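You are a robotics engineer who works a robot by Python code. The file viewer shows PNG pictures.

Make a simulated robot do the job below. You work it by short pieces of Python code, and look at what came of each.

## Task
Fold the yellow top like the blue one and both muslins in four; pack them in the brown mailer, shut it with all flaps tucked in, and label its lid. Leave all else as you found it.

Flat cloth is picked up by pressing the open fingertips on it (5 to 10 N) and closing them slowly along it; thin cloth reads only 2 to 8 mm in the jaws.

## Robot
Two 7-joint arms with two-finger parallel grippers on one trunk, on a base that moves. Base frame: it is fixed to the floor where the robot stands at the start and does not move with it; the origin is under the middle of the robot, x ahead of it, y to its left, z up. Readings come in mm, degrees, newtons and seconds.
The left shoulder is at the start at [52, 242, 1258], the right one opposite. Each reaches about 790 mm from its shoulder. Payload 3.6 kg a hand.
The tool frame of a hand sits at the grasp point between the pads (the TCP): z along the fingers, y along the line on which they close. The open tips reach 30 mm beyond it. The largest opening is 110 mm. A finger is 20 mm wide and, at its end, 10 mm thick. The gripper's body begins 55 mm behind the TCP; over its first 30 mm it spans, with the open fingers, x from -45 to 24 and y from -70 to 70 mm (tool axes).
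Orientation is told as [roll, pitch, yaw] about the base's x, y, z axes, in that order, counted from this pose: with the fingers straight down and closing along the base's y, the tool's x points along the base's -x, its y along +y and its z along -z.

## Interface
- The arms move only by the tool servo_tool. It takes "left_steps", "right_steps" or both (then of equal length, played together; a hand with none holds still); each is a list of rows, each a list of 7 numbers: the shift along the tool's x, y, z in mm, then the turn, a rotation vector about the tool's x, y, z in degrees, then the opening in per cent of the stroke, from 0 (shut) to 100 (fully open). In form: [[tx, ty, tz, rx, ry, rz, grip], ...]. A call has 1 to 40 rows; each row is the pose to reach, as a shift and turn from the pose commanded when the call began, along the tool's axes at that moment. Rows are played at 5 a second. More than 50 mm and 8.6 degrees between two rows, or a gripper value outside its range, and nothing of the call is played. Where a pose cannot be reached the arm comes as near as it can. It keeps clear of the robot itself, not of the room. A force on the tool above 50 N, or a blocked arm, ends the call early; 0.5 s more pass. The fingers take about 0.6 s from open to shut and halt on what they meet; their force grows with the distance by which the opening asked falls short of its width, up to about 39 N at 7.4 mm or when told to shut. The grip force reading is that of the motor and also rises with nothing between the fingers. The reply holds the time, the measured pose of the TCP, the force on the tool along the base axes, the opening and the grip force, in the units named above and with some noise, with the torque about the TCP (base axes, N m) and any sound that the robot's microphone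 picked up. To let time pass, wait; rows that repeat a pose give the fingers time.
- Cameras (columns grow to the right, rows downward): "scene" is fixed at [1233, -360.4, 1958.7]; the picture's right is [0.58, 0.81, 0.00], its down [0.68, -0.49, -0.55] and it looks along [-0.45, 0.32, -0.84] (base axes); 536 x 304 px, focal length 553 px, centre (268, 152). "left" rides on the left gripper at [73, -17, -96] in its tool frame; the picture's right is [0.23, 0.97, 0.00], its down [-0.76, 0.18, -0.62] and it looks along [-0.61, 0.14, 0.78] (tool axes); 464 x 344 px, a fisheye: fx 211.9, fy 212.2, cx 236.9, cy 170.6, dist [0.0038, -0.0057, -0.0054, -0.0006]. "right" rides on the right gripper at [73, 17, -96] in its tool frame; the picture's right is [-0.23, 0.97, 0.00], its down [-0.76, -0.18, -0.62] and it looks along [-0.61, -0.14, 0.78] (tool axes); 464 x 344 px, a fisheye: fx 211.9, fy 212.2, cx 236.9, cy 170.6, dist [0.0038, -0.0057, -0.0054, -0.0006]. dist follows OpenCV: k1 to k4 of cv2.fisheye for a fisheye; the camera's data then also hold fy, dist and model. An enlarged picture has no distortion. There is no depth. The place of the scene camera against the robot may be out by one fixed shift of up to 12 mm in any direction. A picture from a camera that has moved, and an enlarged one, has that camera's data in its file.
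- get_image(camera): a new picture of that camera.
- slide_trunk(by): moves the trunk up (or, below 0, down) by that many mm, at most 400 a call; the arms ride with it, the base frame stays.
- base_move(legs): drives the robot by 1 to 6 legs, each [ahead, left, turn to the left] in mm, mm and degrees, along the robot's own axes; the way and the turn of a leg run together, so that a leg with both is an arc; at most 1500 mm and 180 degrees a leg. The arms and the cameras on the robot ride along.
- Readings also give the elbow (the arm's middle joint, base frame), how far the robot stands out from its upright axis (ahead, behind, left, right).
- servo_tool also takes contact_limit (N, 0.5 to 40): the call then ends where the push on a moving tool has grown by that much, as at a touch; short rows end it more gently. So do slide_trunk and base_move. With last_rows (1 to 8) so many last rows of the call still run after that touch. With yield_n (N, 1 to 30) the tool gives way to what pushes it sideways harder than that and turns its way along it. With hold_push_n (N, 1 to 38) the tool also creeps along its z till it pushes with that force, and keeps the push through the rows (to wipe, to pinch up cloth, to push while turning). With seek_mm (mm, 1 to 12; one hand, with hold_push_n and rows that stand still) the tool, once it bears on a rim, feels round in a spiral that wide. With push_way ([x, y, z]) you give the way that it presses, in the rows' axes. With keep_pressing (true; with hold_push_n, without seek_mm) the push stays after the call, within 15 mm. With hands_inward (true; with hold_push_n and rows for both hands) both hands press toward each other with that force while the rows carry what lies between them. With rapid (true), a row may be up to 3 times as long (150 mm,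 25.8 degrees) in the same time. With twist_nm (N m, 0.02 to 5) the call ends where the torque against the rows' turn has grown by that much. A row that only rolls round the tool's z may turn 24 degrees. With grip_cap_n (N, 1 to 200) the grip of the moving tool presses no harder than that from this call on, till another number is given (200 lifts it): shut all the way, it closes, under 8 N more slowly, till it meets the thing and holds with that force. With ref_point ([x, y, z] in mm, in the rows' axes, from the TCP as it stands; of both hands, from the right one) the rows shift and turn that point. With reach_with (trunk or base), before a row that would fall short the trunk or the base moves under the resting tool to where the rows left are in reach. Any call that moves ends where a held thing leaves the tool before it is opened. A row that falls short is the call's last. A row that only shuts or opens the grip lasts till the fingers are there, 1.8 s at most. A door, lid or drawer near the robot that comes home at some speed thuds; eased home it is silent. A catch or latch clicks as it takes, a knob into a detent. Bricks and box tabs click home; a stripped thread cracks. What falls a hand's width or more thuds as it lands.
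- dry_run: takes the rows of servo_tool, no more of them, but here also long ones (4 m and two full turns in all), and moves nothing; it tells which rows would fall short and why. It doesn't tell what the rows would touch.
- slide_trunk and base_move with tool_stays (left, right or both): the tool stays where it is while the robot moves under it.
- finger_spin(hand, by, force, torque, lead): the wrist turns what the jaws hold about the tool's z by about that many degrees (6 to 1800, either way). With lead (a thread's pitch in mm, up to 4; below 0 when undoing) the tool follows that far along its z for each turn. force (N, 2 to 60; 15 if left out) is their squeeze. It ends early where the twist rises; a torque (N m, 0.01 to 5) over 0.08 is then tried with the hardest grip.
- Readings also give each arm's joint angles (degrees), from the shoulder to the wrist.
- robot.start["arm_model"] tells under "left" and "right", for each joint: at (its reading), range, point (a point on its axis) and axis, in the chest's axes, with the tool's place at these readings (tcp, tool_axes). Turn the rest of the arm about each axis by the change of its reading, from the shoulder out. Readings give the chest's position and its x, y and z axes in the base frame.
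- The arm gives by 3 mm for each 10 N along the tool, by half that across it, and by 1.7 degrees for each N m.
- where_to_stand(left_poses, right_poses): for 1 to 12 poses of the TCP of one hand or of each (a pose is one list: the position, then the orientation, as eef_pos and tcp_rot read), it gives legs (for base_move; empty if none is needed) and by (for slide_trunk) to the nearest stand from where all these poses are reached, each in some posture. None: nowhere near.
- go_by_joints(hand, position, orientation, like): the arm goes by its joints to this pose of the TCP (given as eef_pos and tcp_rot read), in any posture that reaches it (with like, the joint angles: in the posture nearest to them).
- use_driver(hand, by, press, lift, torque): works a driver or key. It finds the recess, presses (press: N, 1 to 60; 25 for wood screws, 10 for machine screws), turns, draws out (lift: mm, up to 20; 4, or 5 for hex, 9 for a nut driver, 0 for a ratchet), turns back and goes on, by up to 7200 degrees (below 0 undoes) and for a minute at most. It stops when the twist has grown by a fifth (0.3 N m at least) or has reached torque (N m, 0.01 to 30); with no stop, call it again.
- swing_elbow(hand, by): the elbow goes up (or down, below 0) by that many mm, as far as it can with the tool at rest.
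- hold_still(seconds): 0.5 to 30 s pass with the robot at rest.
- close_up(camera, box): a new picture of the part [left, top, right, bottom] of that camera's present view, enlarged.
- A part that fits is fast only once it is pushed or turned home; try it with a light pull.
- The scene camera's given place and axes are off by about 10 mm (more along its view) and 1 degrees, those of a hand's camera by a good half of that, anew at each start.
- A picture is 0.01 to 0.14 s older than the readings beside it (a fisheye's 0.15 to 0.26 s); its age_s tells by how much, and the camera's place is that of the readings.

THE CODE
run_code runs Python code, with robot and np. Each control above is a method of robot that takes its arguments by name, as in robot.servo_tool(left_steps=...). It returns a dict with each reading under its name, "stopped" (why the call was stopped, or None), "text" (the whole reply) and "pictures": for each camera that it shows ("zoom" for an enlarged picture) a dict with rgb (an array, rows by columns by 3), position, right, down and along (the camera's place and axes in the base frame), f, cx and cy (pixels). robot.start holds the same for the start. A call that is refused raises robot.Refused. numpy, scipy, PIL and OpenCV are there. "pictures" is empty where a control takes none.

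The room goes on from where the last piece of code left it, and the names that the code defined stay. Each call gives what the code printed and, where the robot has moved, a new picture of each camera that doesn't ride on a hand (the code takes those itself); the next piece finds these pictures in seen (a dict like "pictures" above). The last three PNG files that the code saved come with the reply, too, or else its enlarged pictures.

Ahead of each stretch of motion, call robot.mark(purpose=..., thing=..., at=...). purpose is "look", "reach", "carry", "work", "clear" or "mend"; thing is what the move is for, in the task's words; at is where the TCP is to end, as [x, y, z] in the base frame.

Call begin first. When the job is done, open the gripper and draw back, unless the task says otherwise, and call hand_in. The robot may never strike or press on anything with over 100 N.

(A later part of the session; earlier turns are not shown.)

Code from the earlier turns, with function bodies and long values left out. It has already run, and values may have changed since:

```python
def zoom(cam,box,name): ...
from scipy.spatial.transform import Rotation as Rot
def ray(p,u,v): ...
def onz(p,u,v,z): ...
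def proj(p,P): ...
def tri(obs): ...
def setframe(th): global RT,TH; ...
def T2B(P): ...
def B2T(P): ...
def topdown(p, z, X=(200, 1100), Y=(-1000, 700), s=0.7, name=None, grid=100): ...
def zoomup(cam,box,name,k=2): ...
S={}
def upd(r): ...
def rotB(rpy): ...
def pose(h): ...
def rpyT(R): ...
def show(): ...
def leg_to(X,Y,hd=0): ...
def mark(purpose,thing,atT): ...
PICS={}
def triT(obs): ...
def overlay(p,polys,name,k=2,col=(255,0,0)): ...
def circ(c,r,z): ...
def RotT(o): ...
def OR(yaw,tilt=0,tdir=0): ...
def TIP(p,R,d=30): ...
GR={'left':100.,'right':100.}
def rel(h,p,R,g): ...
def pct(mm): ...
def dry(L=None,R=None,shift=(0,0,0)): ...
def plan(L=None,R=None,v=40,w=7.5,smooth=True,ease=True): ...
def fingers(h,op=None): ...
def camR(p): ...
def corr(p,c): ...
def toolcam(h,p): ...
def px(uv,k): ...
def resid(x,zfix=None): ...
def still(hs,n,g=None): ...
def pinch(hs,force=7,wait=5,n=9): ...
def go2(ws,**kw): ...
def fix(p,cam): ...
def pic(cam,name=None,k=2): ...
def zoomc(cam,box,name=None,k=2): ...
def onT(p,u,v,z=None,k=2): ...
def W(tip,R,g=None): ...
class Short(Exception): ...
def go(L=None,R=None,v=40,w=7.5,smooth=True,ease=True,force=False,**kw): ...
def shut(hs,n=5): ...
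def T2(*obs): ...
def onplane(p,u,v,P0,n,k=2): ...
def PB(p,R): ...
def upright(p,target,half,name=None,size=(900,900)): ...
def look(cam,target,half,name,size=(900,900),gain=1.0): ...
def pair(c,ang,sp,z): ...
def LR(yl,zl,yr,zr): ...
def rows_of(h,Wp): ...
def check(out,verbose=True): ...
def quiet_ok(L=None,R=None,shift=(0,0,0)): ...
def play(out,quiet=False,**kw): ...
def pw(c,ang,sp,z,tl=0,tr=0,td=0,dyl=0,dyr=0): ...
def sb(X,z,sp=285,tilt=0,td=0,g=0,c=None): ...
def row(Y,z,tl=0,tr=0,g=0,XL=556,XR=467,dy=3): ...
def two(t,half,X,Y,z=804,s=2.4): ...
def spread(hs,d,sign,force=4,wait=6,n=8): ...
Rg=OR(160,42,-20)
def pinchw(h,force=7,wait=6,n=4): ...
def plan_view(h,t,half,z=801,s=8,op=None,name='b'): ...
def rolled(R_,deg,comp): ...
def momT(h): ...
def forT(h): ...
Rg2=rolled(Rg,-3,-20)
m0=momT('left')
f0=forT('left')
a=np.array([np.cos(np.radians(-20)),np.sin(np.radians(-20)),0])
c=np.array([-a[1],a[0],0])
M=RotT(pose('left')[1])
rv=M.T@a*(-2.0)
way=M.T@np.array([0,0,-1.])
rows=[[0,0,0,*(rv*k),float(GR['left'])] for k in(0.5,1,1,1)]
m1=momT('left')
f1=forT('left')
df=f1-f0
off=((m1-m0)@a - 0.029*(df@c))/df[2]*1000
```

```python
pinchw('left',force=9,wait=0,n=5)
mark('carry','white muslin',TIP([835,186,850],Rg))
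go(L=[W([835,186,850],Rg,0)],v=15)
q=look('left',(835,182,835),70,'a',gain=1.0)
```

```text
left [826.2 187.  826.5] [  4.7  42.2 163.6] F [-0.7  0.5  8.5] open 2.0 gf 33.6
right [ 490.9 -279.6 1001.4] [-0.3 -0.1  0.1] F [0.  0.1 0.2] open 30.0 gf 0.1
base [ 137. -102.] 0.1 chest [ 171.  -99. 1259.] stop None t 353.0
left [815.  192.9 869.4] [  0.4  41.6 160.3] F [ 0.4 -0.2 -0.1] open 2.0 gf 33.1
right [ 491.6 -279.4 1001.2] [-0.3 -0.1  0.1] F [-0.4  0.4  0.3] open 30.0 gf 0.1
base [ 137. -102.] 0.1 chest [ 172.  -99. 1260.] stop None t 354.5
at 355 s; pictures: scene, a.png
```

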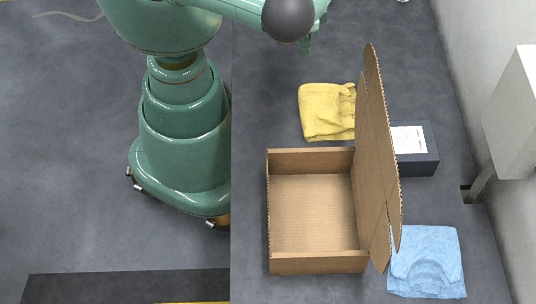

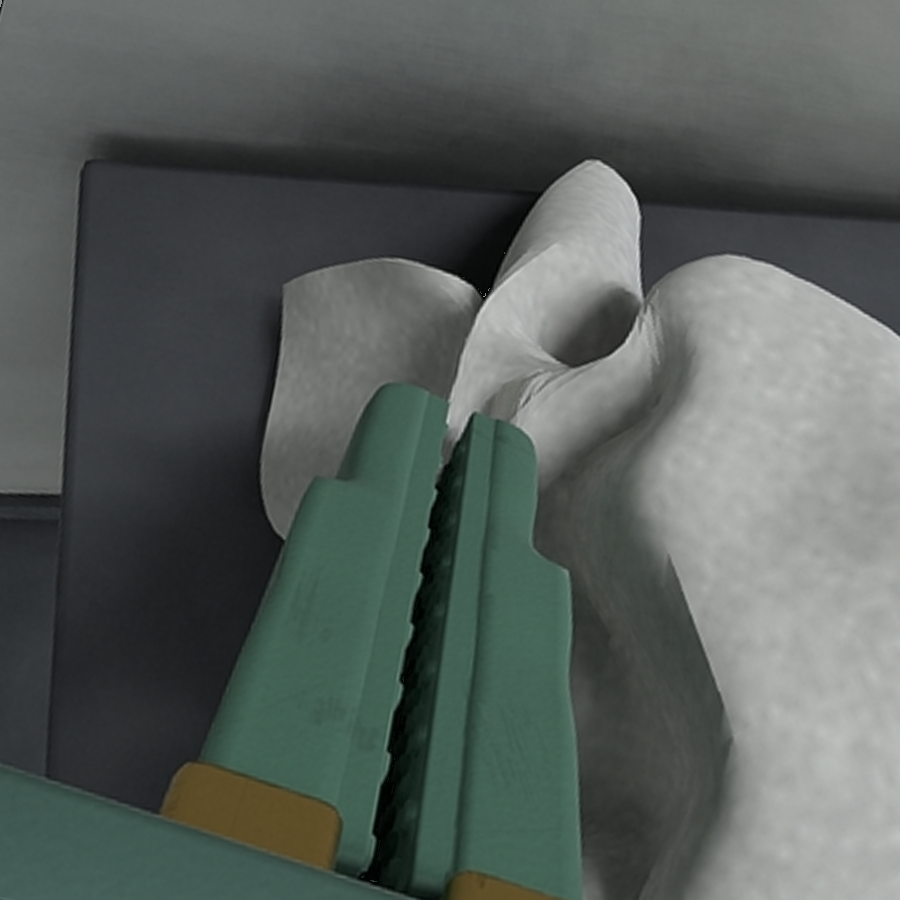

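```python
L=[W([810,170,960],OR(165,40,-15),0),W([770,130,1120],OR(175,32,-5),0),W([710,40,1225],OR(180,22,0),0),W([680,-90,1225],OR(180,15,0),0)]
Rw=[([480,-280,1010],OR(0),pct(30)),([470,-285,1020],OR(0,5,30),pct(30)),([455,-290,1040],OR(10,10,30),pct(30)),([445,-290,1060],OR(20,15,30),pct(30))]
mark('carry','white muslin',L[-1][0])
go(L=L,v=[30,40,40,30])
pl=pic('left','l'); pr=pic('right','r')
```

```text
left [ 669.6  -91.5 1252.2] [-1.000e-01  1.530e+01  1.799e+02] F [ 0.1 -0.  -0.1] open 2.0 gf 33.4
right [ 491.4 -279.4 1001.2] [-0.3 -0.1  0.1] F [-0.1  0.4  0.2] open 30.0 gf 0.1
base [ 137. -102.] 0.1 chest [ 172.  -99. 1260.] stop None t 358.7
at 360 s; pictures: scene, l.png, r.png
```

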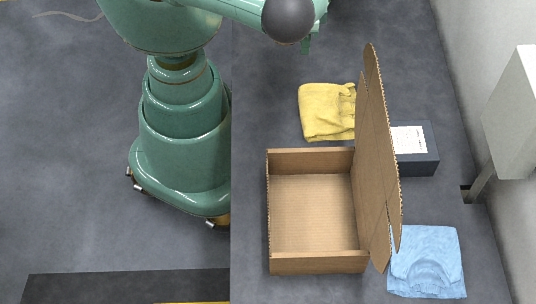

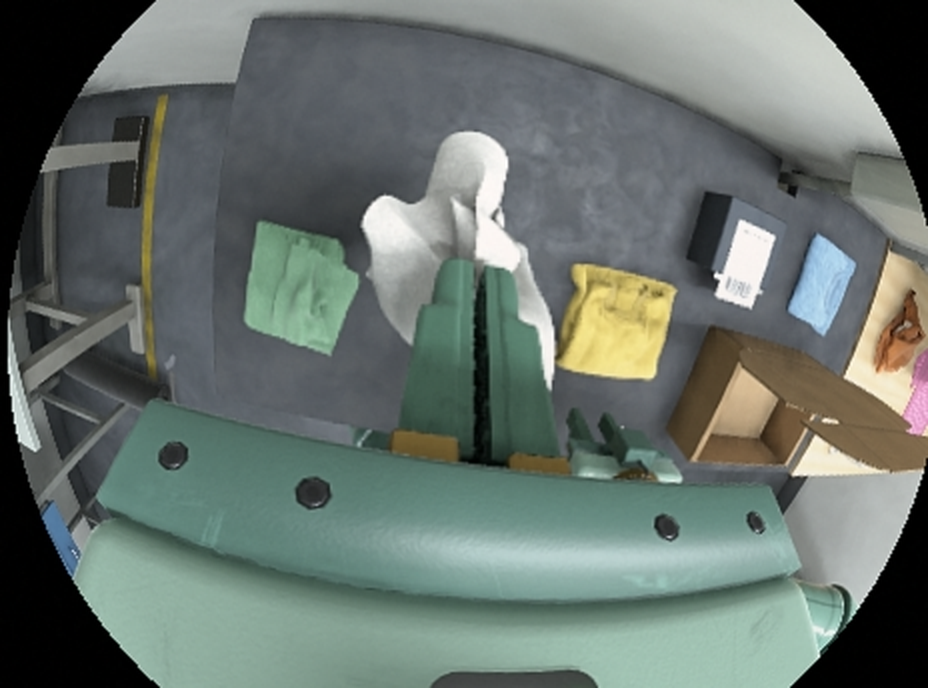

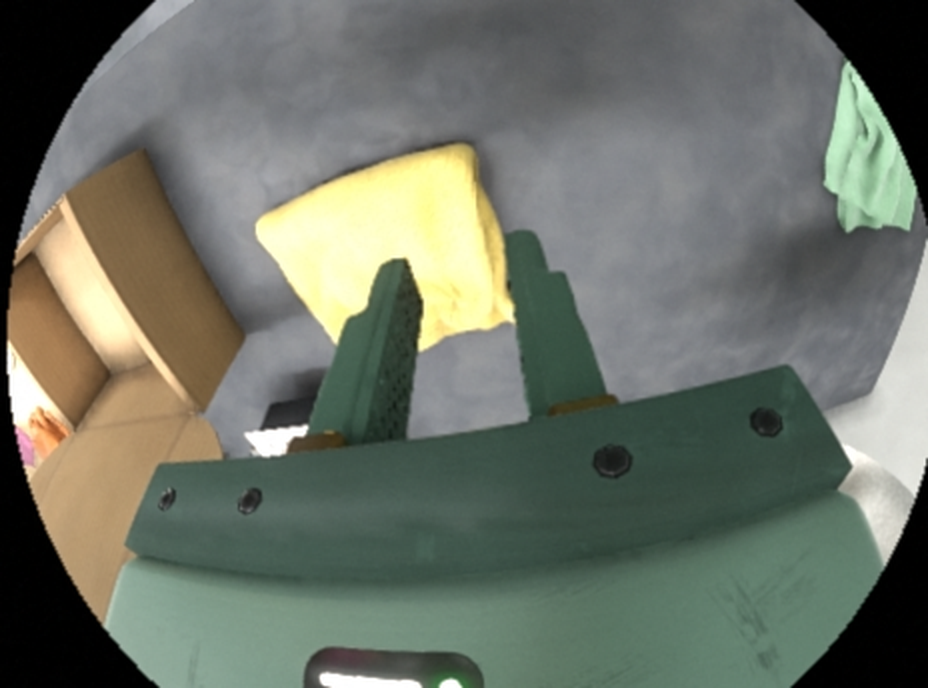

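```python
zoomc('left',[165,50,305,200],'a')
q=look('left',(730,-490,890),130,'b')
z=zoomc('scene',[300,0,420,68],'c')
```

```text
at 363 s; pictures: a.png, b.png, c.png
```

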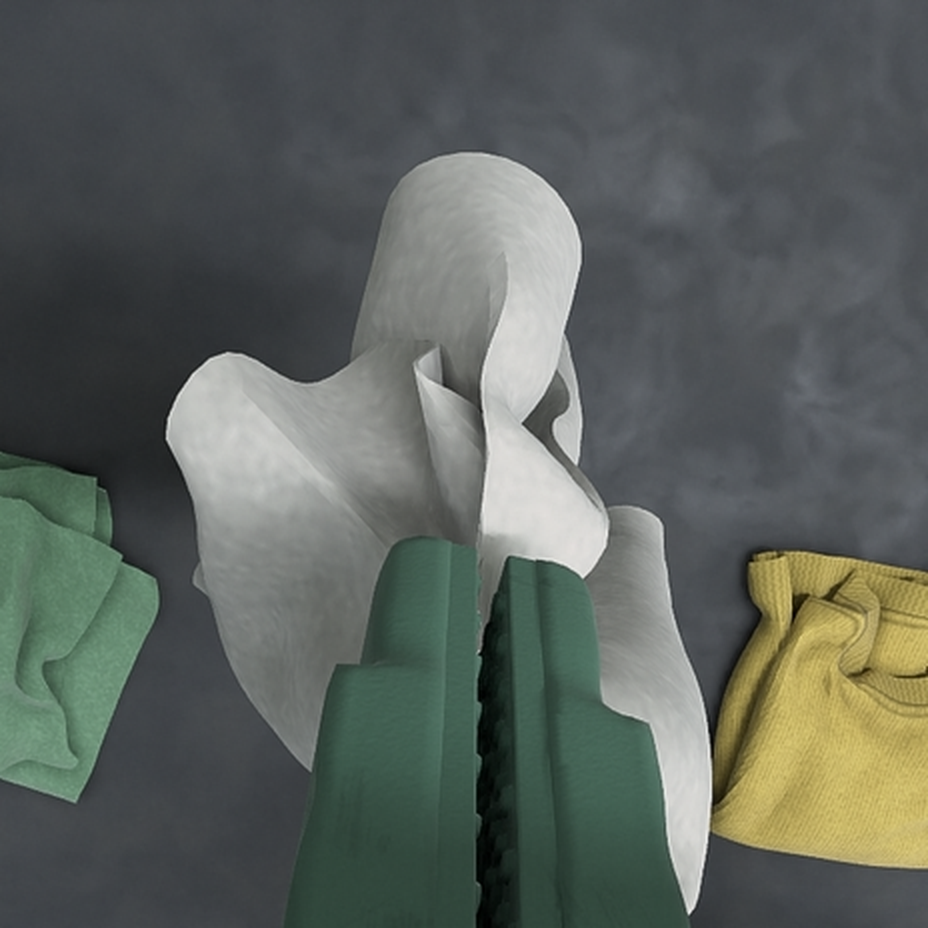

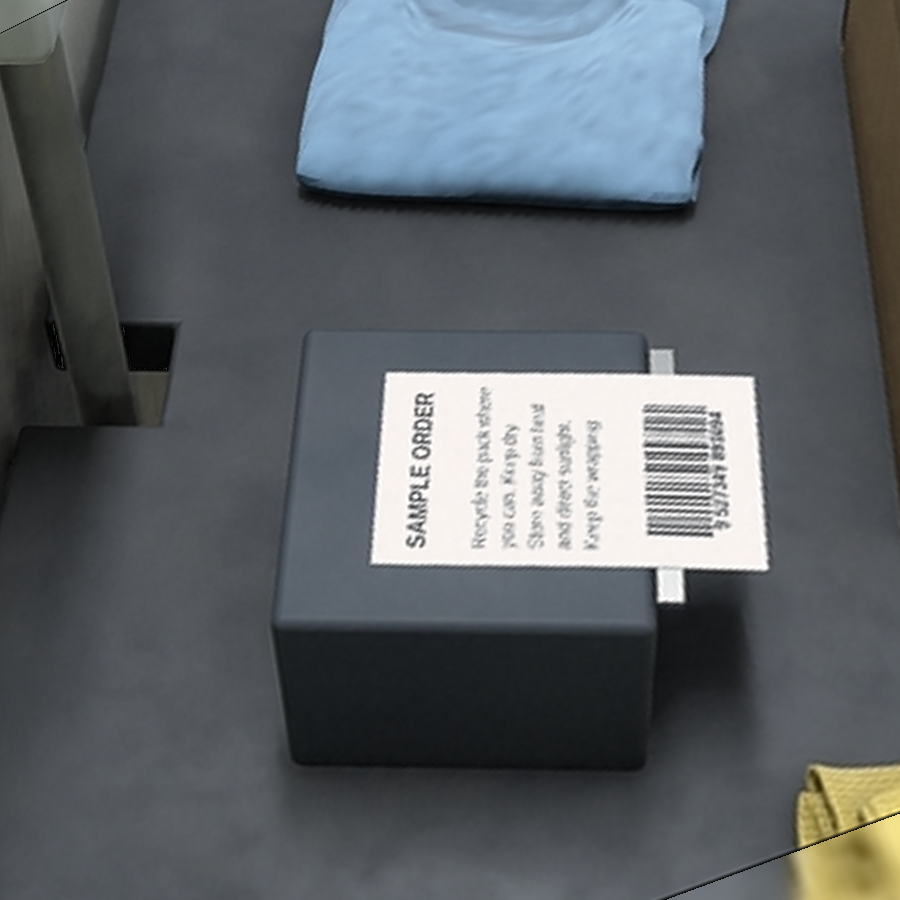

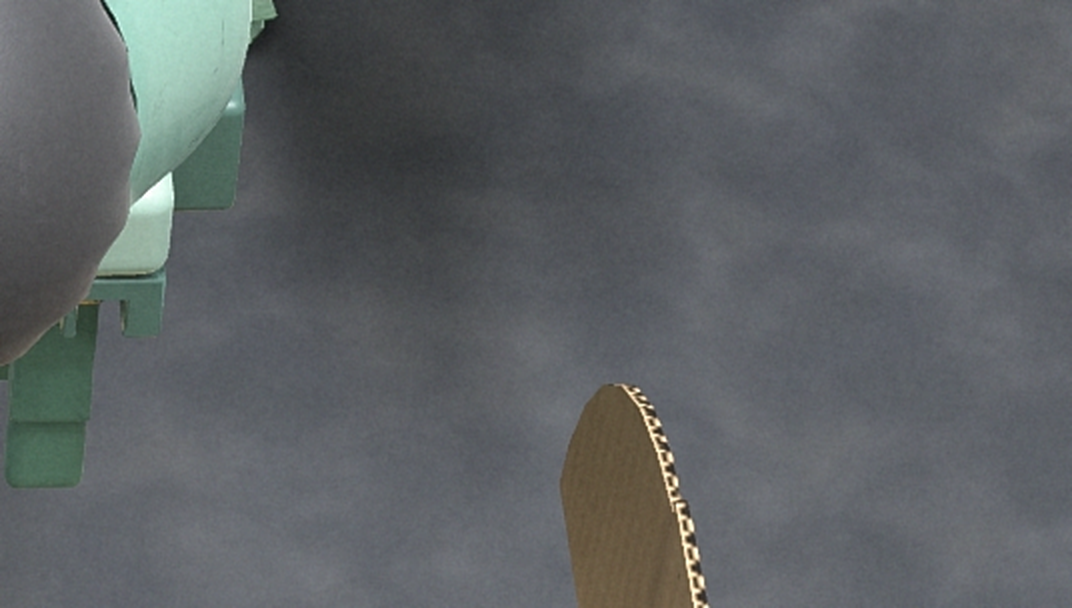

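```python
L=[W([690,-70,1235],OR(180,17,0),0),W([715,-30,1260],OR(180,22,0),0)]
Rw=[W([520,-240,990],OR(20,25,35),pct(40)),W([585,-160,1010],OR(45,55,45),pct(50))]
mark('reach','white muslin: lowest corner',Rw[-1][0])
go(L=L,R=Rw,v=35)
pr=pic('right','r')
q=look('right',(715,-30,1090),220,'a',gain=0.9)
```

```text
DRY: right hand would fall short: row 9, 10, 11 (row 9: joint 5 at its end (1 is at the shoulder); short by 8.0 mm and 3.0 degrees; another posture of the arm reaches the last pose; with reach_with the robot looks for a place from which the rows are in reach) (of 11 rows)
Traceback (most recent call last):
  File "code146", line 4, in <module>
    go(L=L,R=Rw,v=35)
    ~~^^^^^^^^^^^^^^^
  File "code31", line 12, in go
    if not force and not check(out): raise Short()
                                     ^^^^^^^^^^^^^
Short
at 363 s; pictures: scene
```

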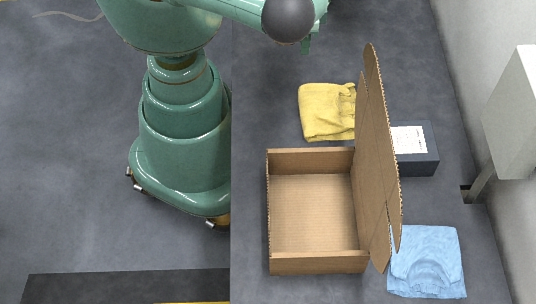

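```python
for comp in(0,15,30,45):
  for tl in(45,55,70):
    for zt in(960,1010):
        d=np.array([np.cos(np.radians(comp)),np.sin(np.radians(comp)),0]); c_=np.array([715,-60,zt])
        Rw=[W([520,-240,990],OR(comp/2,25,comp)),W(c_-150*d,OR(comp,tl,comp)),W(c_+10*d,OR(comp,tl,comp))]
        print(comp,tl,zt,quiet_ok(R=Rw)[:140])
```

```text
0 45 960 ok
0 45 1010 ok
0 55 960 ok
0 55 1010 ok
0 70 960 right hand would fall short: (row 10: joint 2, 5 at its end (1 is at the shoulder); short by 25.0 mm and 7.0 degrees of 16
0 70 1010 right hand would fall short: (row 9: the arm would meet the robot's body; short by 7.0 mm and 1.0 degrees of 16
15 45 960 ok
15 45 1010 ok
15 55 960 right hand would fall short: (row 6: joint 5 at its end (1 is at the shoulder); short by 22.0 mm and 4.0 degrees of 13
15 55 1010 right hand would fall short: (row 7: joint 3, 5 at its end (1 is at the shoulder); short by 31.0 mm and 6.0 degrees of 13
15 70 960 right hand would fall short: (row 6: joint 5 at its end (1 is at the shoulder); short by 8.0 mm and 3.0 degrees of 16
15 70 1010 right hand would fall short: (row 6: joint 4, 5 at its end (1 is at the shoulder); short by 5.0 mm and 2.0 degrees of 16
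30 45 960 right hand would fall short: (row 7: joint 5 at its end (1 is at the shoulder); short by 24.0 mm and 4.0 degrees of 13
30 45 1010 right hand would fall short: (row 8: joint 5 at its end (1 is at the shoulder); short by 29.0 mm and 6.0 degrees of 13
30 55 960 right hand would fall short: (row 7: joint 5 at its end (1 is at the shoulder); short by 25.0 mm and 7.0 degrees of 14
30 55 1010 right hand would fall short: (row 7: joint 5 at its end (1 is at the shoulder); short by 16.0 mm and 5.0 degrees of 14
30 70 960 right hand would fall short: (row 7: joint 5 at its end (1 is at the shoulder); short by 17.0 mm and 7.0 degrees of 16
30 70 1010 right hand would fall short: (row 7: joint 4, 5 at its end (1 is at the shoulder); short by 13.0 mm and 6.0 degrees of 16
45 45 960 ok
45 45 1010 ok
45 55 960 right hand would fall short: (row 10: joint 5 at its end (1 is at the shoulder); short by 24.0 mm and 7.0 degrees of 15
45 55 1010 ok
45 70 960 right hand would fall short: (row 9: joint 5 at its end (1 is at the shoulder); short by 15.0 mm and 6.0 degrees of 17
45 70 1010 right hand would fall short: (row 9: joint 5 at its end (1 is at the shoulder); short by 5.0 mm and 3.0 degrees of 17
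at 363 s; pictures: scene
```

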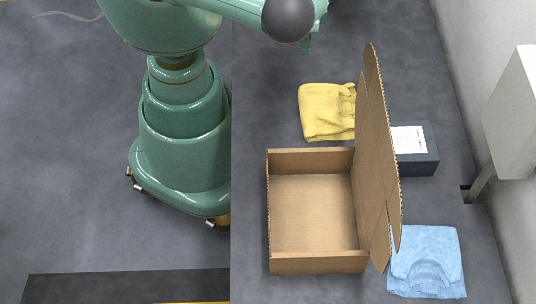

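```python
L=[W([700,-95,1235],OR(180,18,0),0),W([735,-105,1250],OR(180,25,0),0)]
Rw=[W([520,-220,990],OR(0,25,0),pct(40)),W([575,-110,1000],OR(0,50,0),pct(50))]
mark('reach','white muslin: lowest corner',Rw[-1][0])
go(L=L,R=Rw,v=35)
pr=pic('right','r')
q=look('right',(735,-105,1080),220,'a',gain=0.9)
```

```text
left [ 722.1 -105.4 1276.5] [-1.000e-01  2.490e+01  1.797e+02] F [ 0.1 -0.1 -0.1] open 2.0 gf 33.5
right [ 552.7 -110.9 1019.1] [  0.4 -49.8  -0.4] F [-0.7  0.7  0.3] open 49.0 gf 0.1
base [ 137. -102.] 0.1 chest [ 172.  -99. 1260.] stop None t 365.6
at 366 s; pictures: scene, r.png, a.png
```

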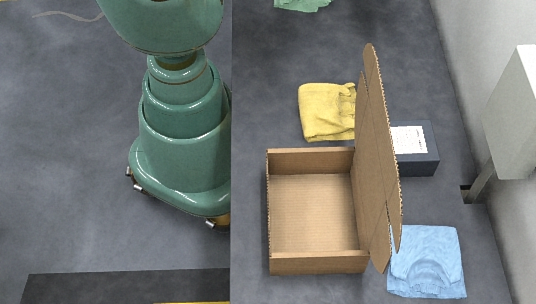

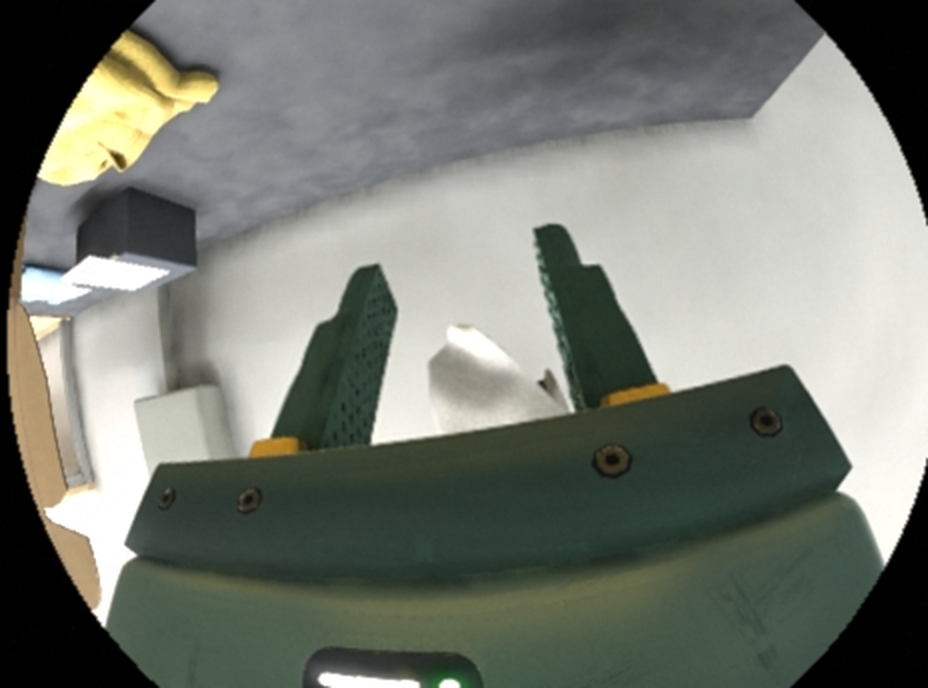

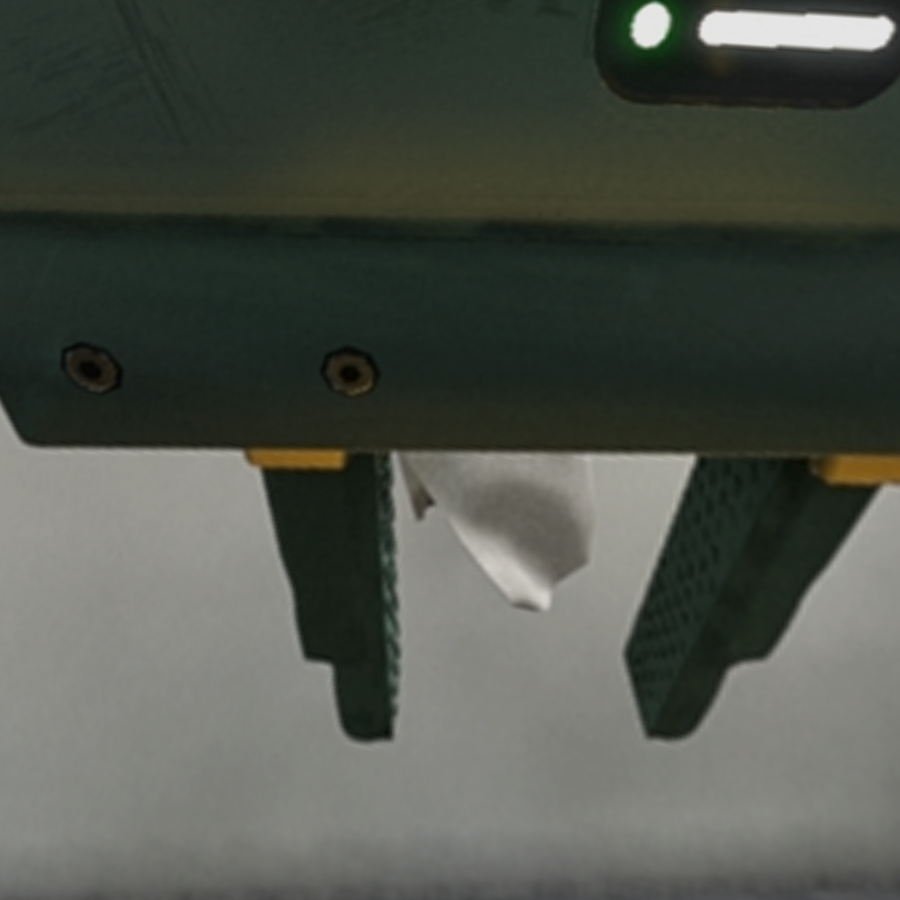

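```python
q=look('right',(735,-125,1020),90,'a',gain=1.1)
q=look('left',(725,-105,1100),110,'b',gain=1.1)
print(onplane(PICS['a'],450,450,[735,0,0],[1,0,0],1))
```

```text
[ 735. -125. 1020.]
at 366 s; pictures: a.png, b.png
```

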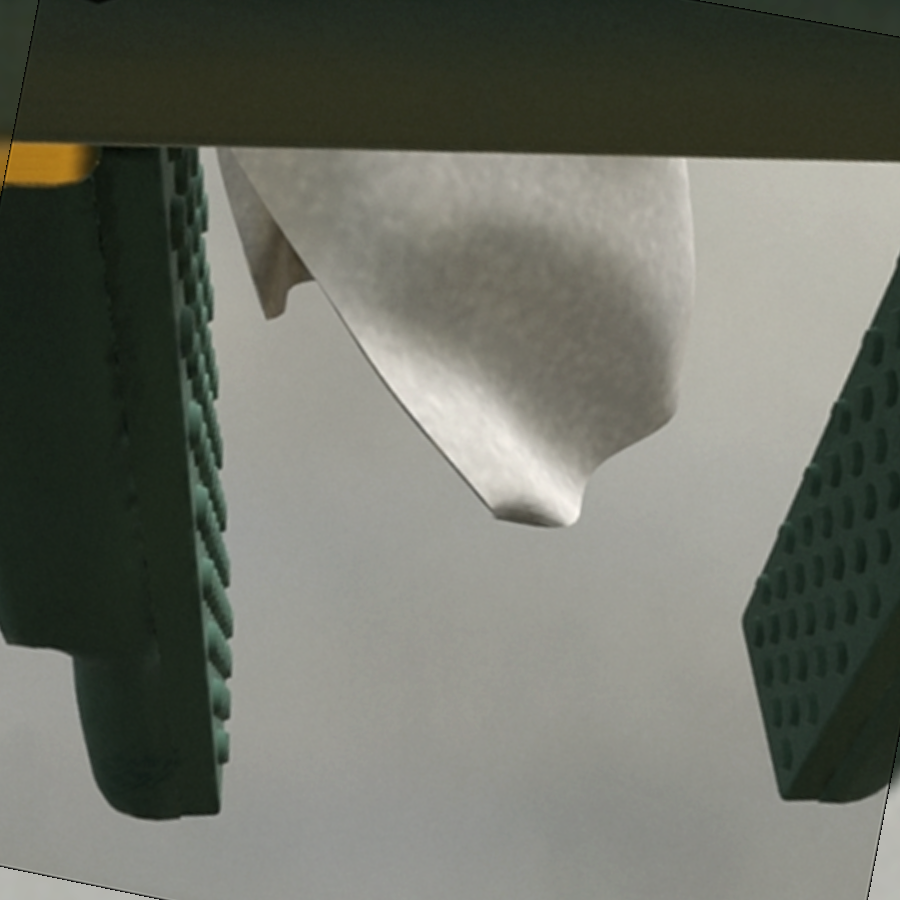

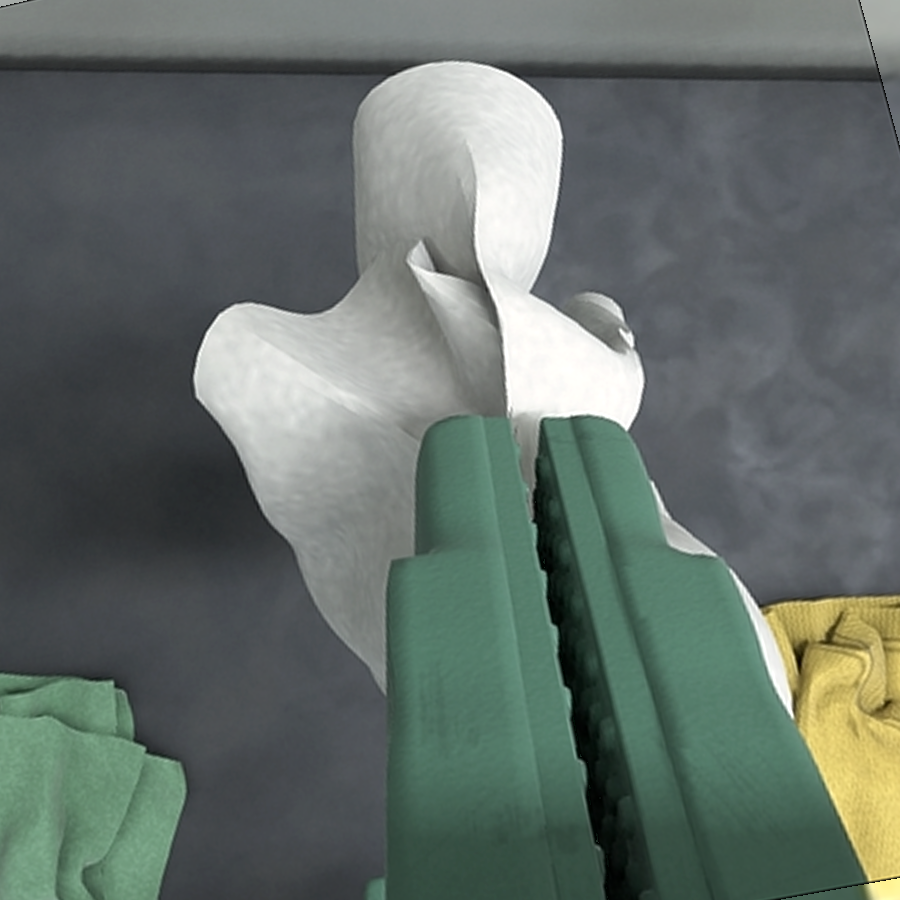

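```python
A1=PICS['a']
Rc=OR(0,50,0)
go(R=[W([600,-142,1003],Rc,pct(60))],v=20)
q=look('right',(715,-140,1015),80,'a',gain=1.1)
```

```text
left [ 722.1 -105.3 1276.5] [-1.000e-01  2.490e+01  1.797e+02] F [ 0.2 -0.2 -0.1] open 2.0 gf 33.5
right [ 577.3 -142.8 1022.9] [ -0.4 -50.2   0.2] F [-0.8  0.6  0.2] open 59.9 gf 0.0
base [ 137. -102.] 0.1 chest [ 172.  -99. 1260.] stop None t 367.0
at 368 s; pictures: scene, a.png
```

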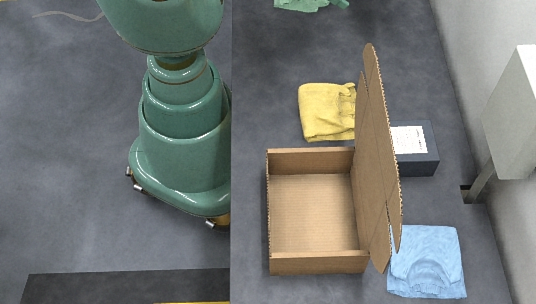

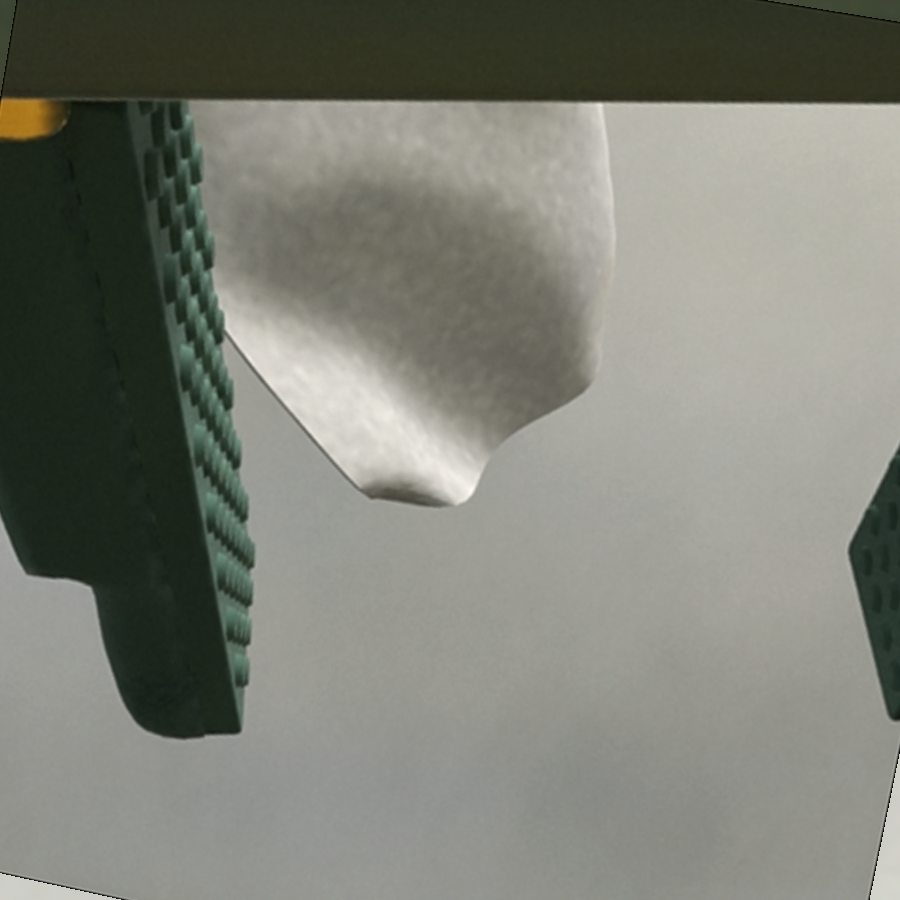

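```python
A2=PICS['a']
for a_,b_ in(((495,518),(370,498)),((575,521),(468,500)),((675,417),(592,386)),((603,462),(505,438))):
    print(T2((A1,*a_,1),(A2,*b_,1)))
z=zoomc('scene',[290,0,380,50],'c')
```

```text
(array([ 674.4, -125.3, 1010.5]), array([0.2, 0.2]))
(array([ 687.7, -141. , 1008.8]), array([0.2, 0.2]))
(array([ 712.4, -164.9, 1026.5]), array([0.1, 0.1]))
(array([ 696.8, -147.8, 1018.4]), array([0.4, 0.4]))
at 368 s; pictures: c.png
```

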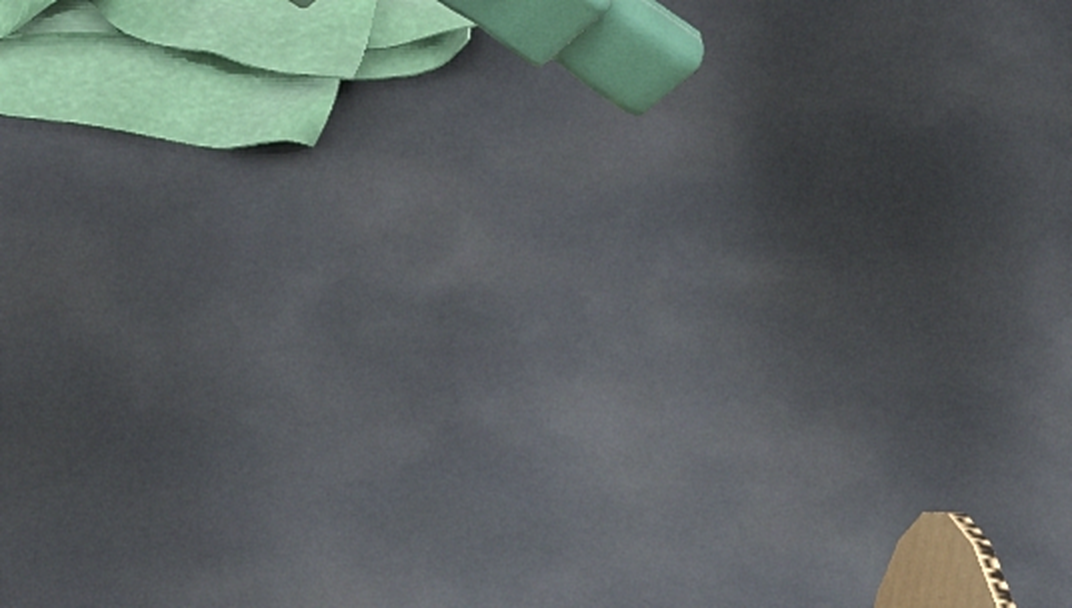

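```python
mark('reach','white muslin: lowest corner',TIP([693,-127,1008],Rc))
go(R=[W([660,-129,1008],Rc,pct(60)),W([693,-127,1008],Rc,pct(60))],v=[25,14])
q=look('right',(685,-127,1014),60,'a',gain=1.1)
```

```text
left [ 722.2 -105.5 1276.4] [-1.000e-01  2.490e+01  1.797e+02] F [-0.1 -0.1 -0.2] open 2.0 gf 33.5
right [ 669.6 -126.5 1027.2] [  0.2 -50.   -0. ] F [-1.4  0.6  0. ] open 59.9 gf 0.1
base [ 137. -102.] 0.1 chest [ 172.  -99. 1260.] stop None t 369.3
at 369 s; pictures: scene, a.png
```

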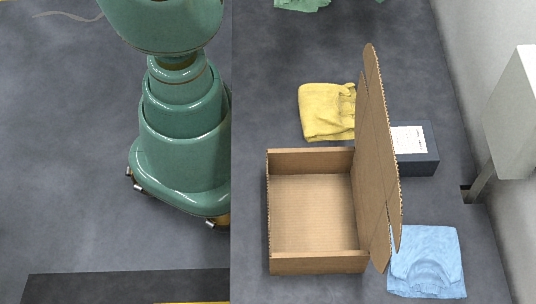

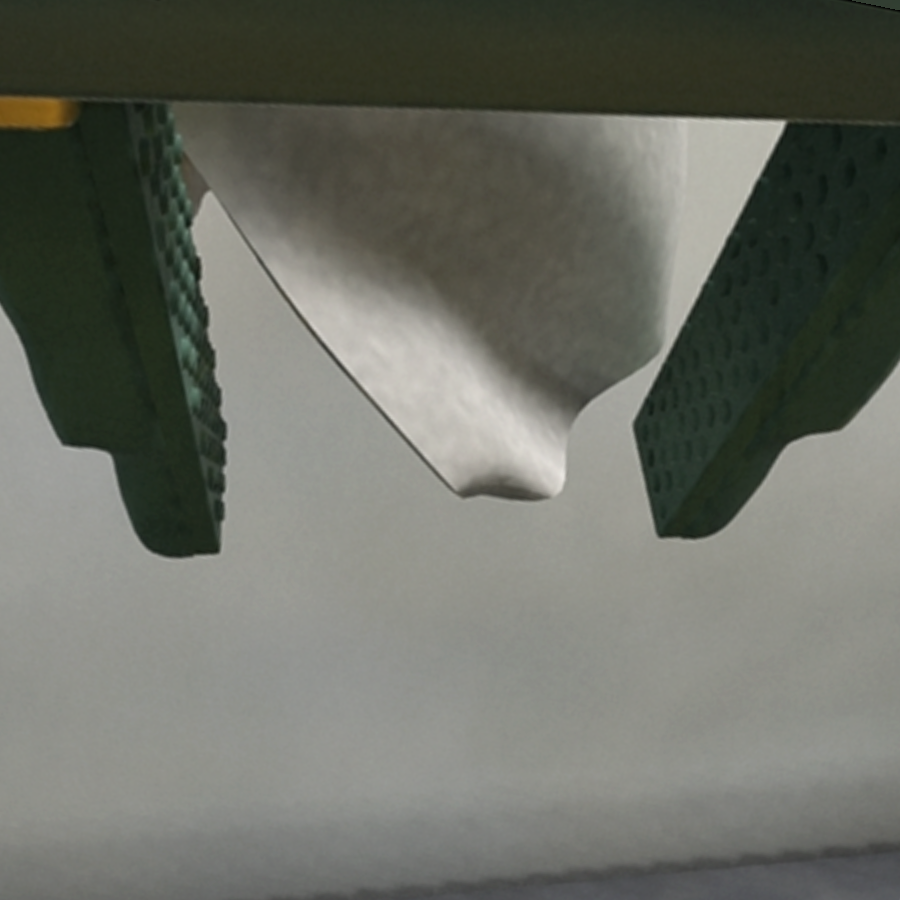

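```python
A3=PICS['a']
for a_,b_,c_ in(((495,518),(370,498),(460,496)),((575,521),(468,500),(560,493)),((675,417),(592,386),(659,354))):
    print(T2((A1,*a_,1),(A2,*b_,1),(A3,*c_,1)))
```

```text
(array([ 670. , -125.3, 1010.8]), array([0.6, 0.1, 0.6]))
(array([ 677.3, -139.7, 1009.6]), array([0.9, 0.5, 0.4]))
(array([ 704.6, -163.2, 1026.1]), array([0.6, 0.6, 0.9]))
at 369 s; pictures: none, as the robot has not moved
```

```python
go(R=[W([697,-129,1010],Rc,pct(44))],v=3)
shut(['right'],n=5)
q=look('right',(690,-127,1014),70,'a',gain=1.2)
```

```text
left [ 722.2 -105.5 1276.4] [-1.000e-01  2.490e+01  1.797e+02] F [-0.2 -0.  -0.1] open 2.0 gf 33.3
right [ 674.4 -128.7 1029.3] [  0.2 -50.   -0. ] F [-0.9  1.   0.1] open 44.0 gf 0.1
base [ 137. -102.] 0.1 chest [ 172.  -99. 1260.] stop None t 370.2
left [ 722.2 -105.5 1276.4] [-1.000e-01  2.490e+01  1.797e+02] F [ 0.  -0.2 -0.3] open 2.0 gf 33.5
right [ 674.5 -128.6 1029.2] [ -0.6 -49.8   0.6] F [-1.1  0.8  0.4] open 2.0 gf 25.9
base [ 137. -102.] 0.1 chest [ 172.  -99. 1260.] stop None t 372.7
at 373 s; pictures: scene, a.png
```

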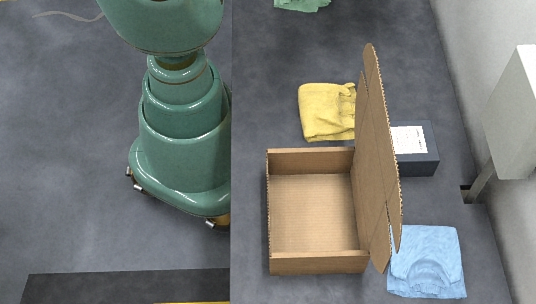

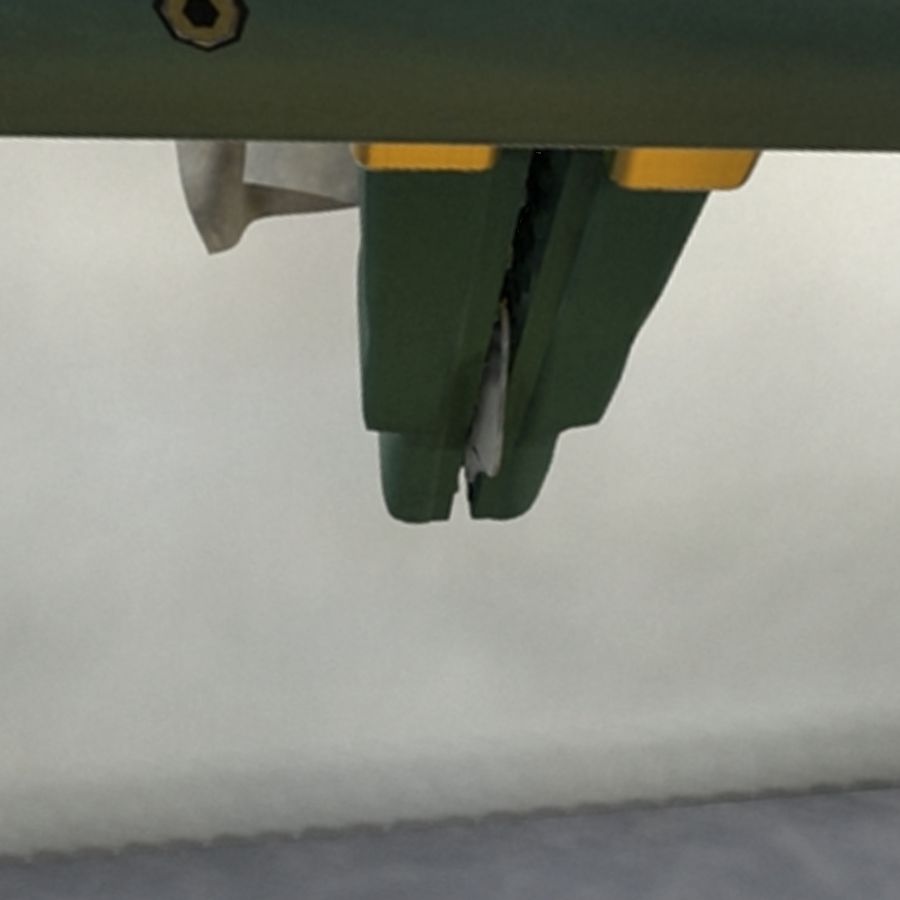

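```python
Rw=[W([660,-165,1100],OR(0,35,0),0),W([625,-180,1190],OR(0,20,0),0),W([622,-180,1200],OR(0,19,0),0),W([600,-180,1270],OR(0,10,0),0)]
L=[W([750,-40,1200],OR(180,25,0),0),W([745,-15,1125],OR(180,25,-10),0),W([745,-12,1122],OR(180,25,-10),pct(50)),W([680,40,1130],OR(150,30,-50),pct(55))]
mark('carry','white muslin',Rw[-1][0])
go(L=L,R=Rw,v=[30,30,4,25])
pl=pic('left','l'); pr=pic('right','r')
```

```text
left [ 670.    51.8 1156. ] [ 11.   28.2 152.8] F [ 0.5 -0.5  0. ] open 53.5 gf 0.1
right [ 593.6 -180.1 1299.5] [  0.3 -10.3   0.1] F [-0.   0.4  0. ] open 2.0 gf 25.7
base [ 137. -102.] 0.1 chest [ 172.  -99. 1260.] stop None t 376.4
at 377 s; pictures: scene, l.png, r.png
```

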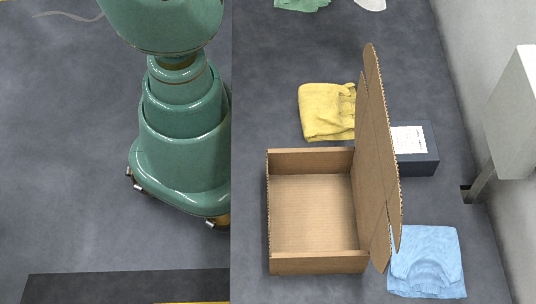

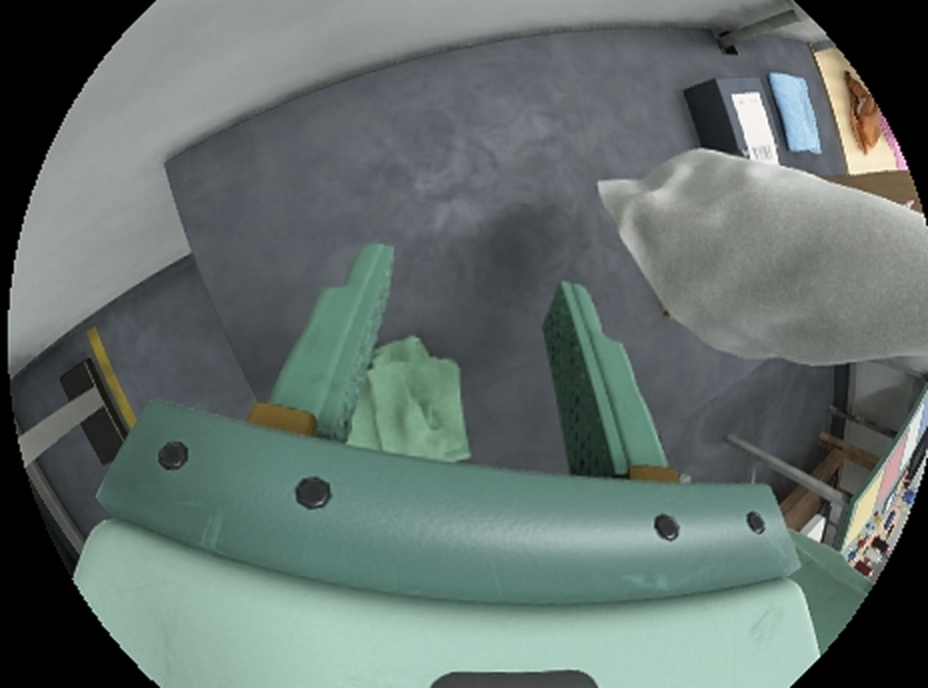

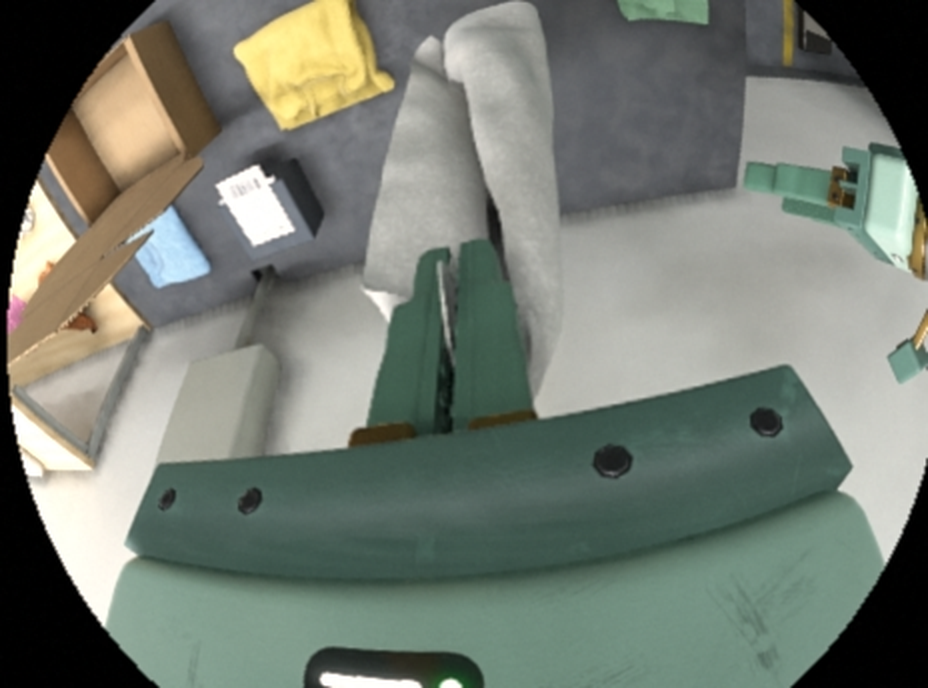

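```python
q=look('left',(640,-170,1040),230,'a',gain=1.3)
q=look('right',(620,-175,1030),170,'b',gain=1.15)
z=zoomc('scene',[330,0,410,45],'c')
```

```text
at 380 s; pictures: a.png, b.png, c.png
```

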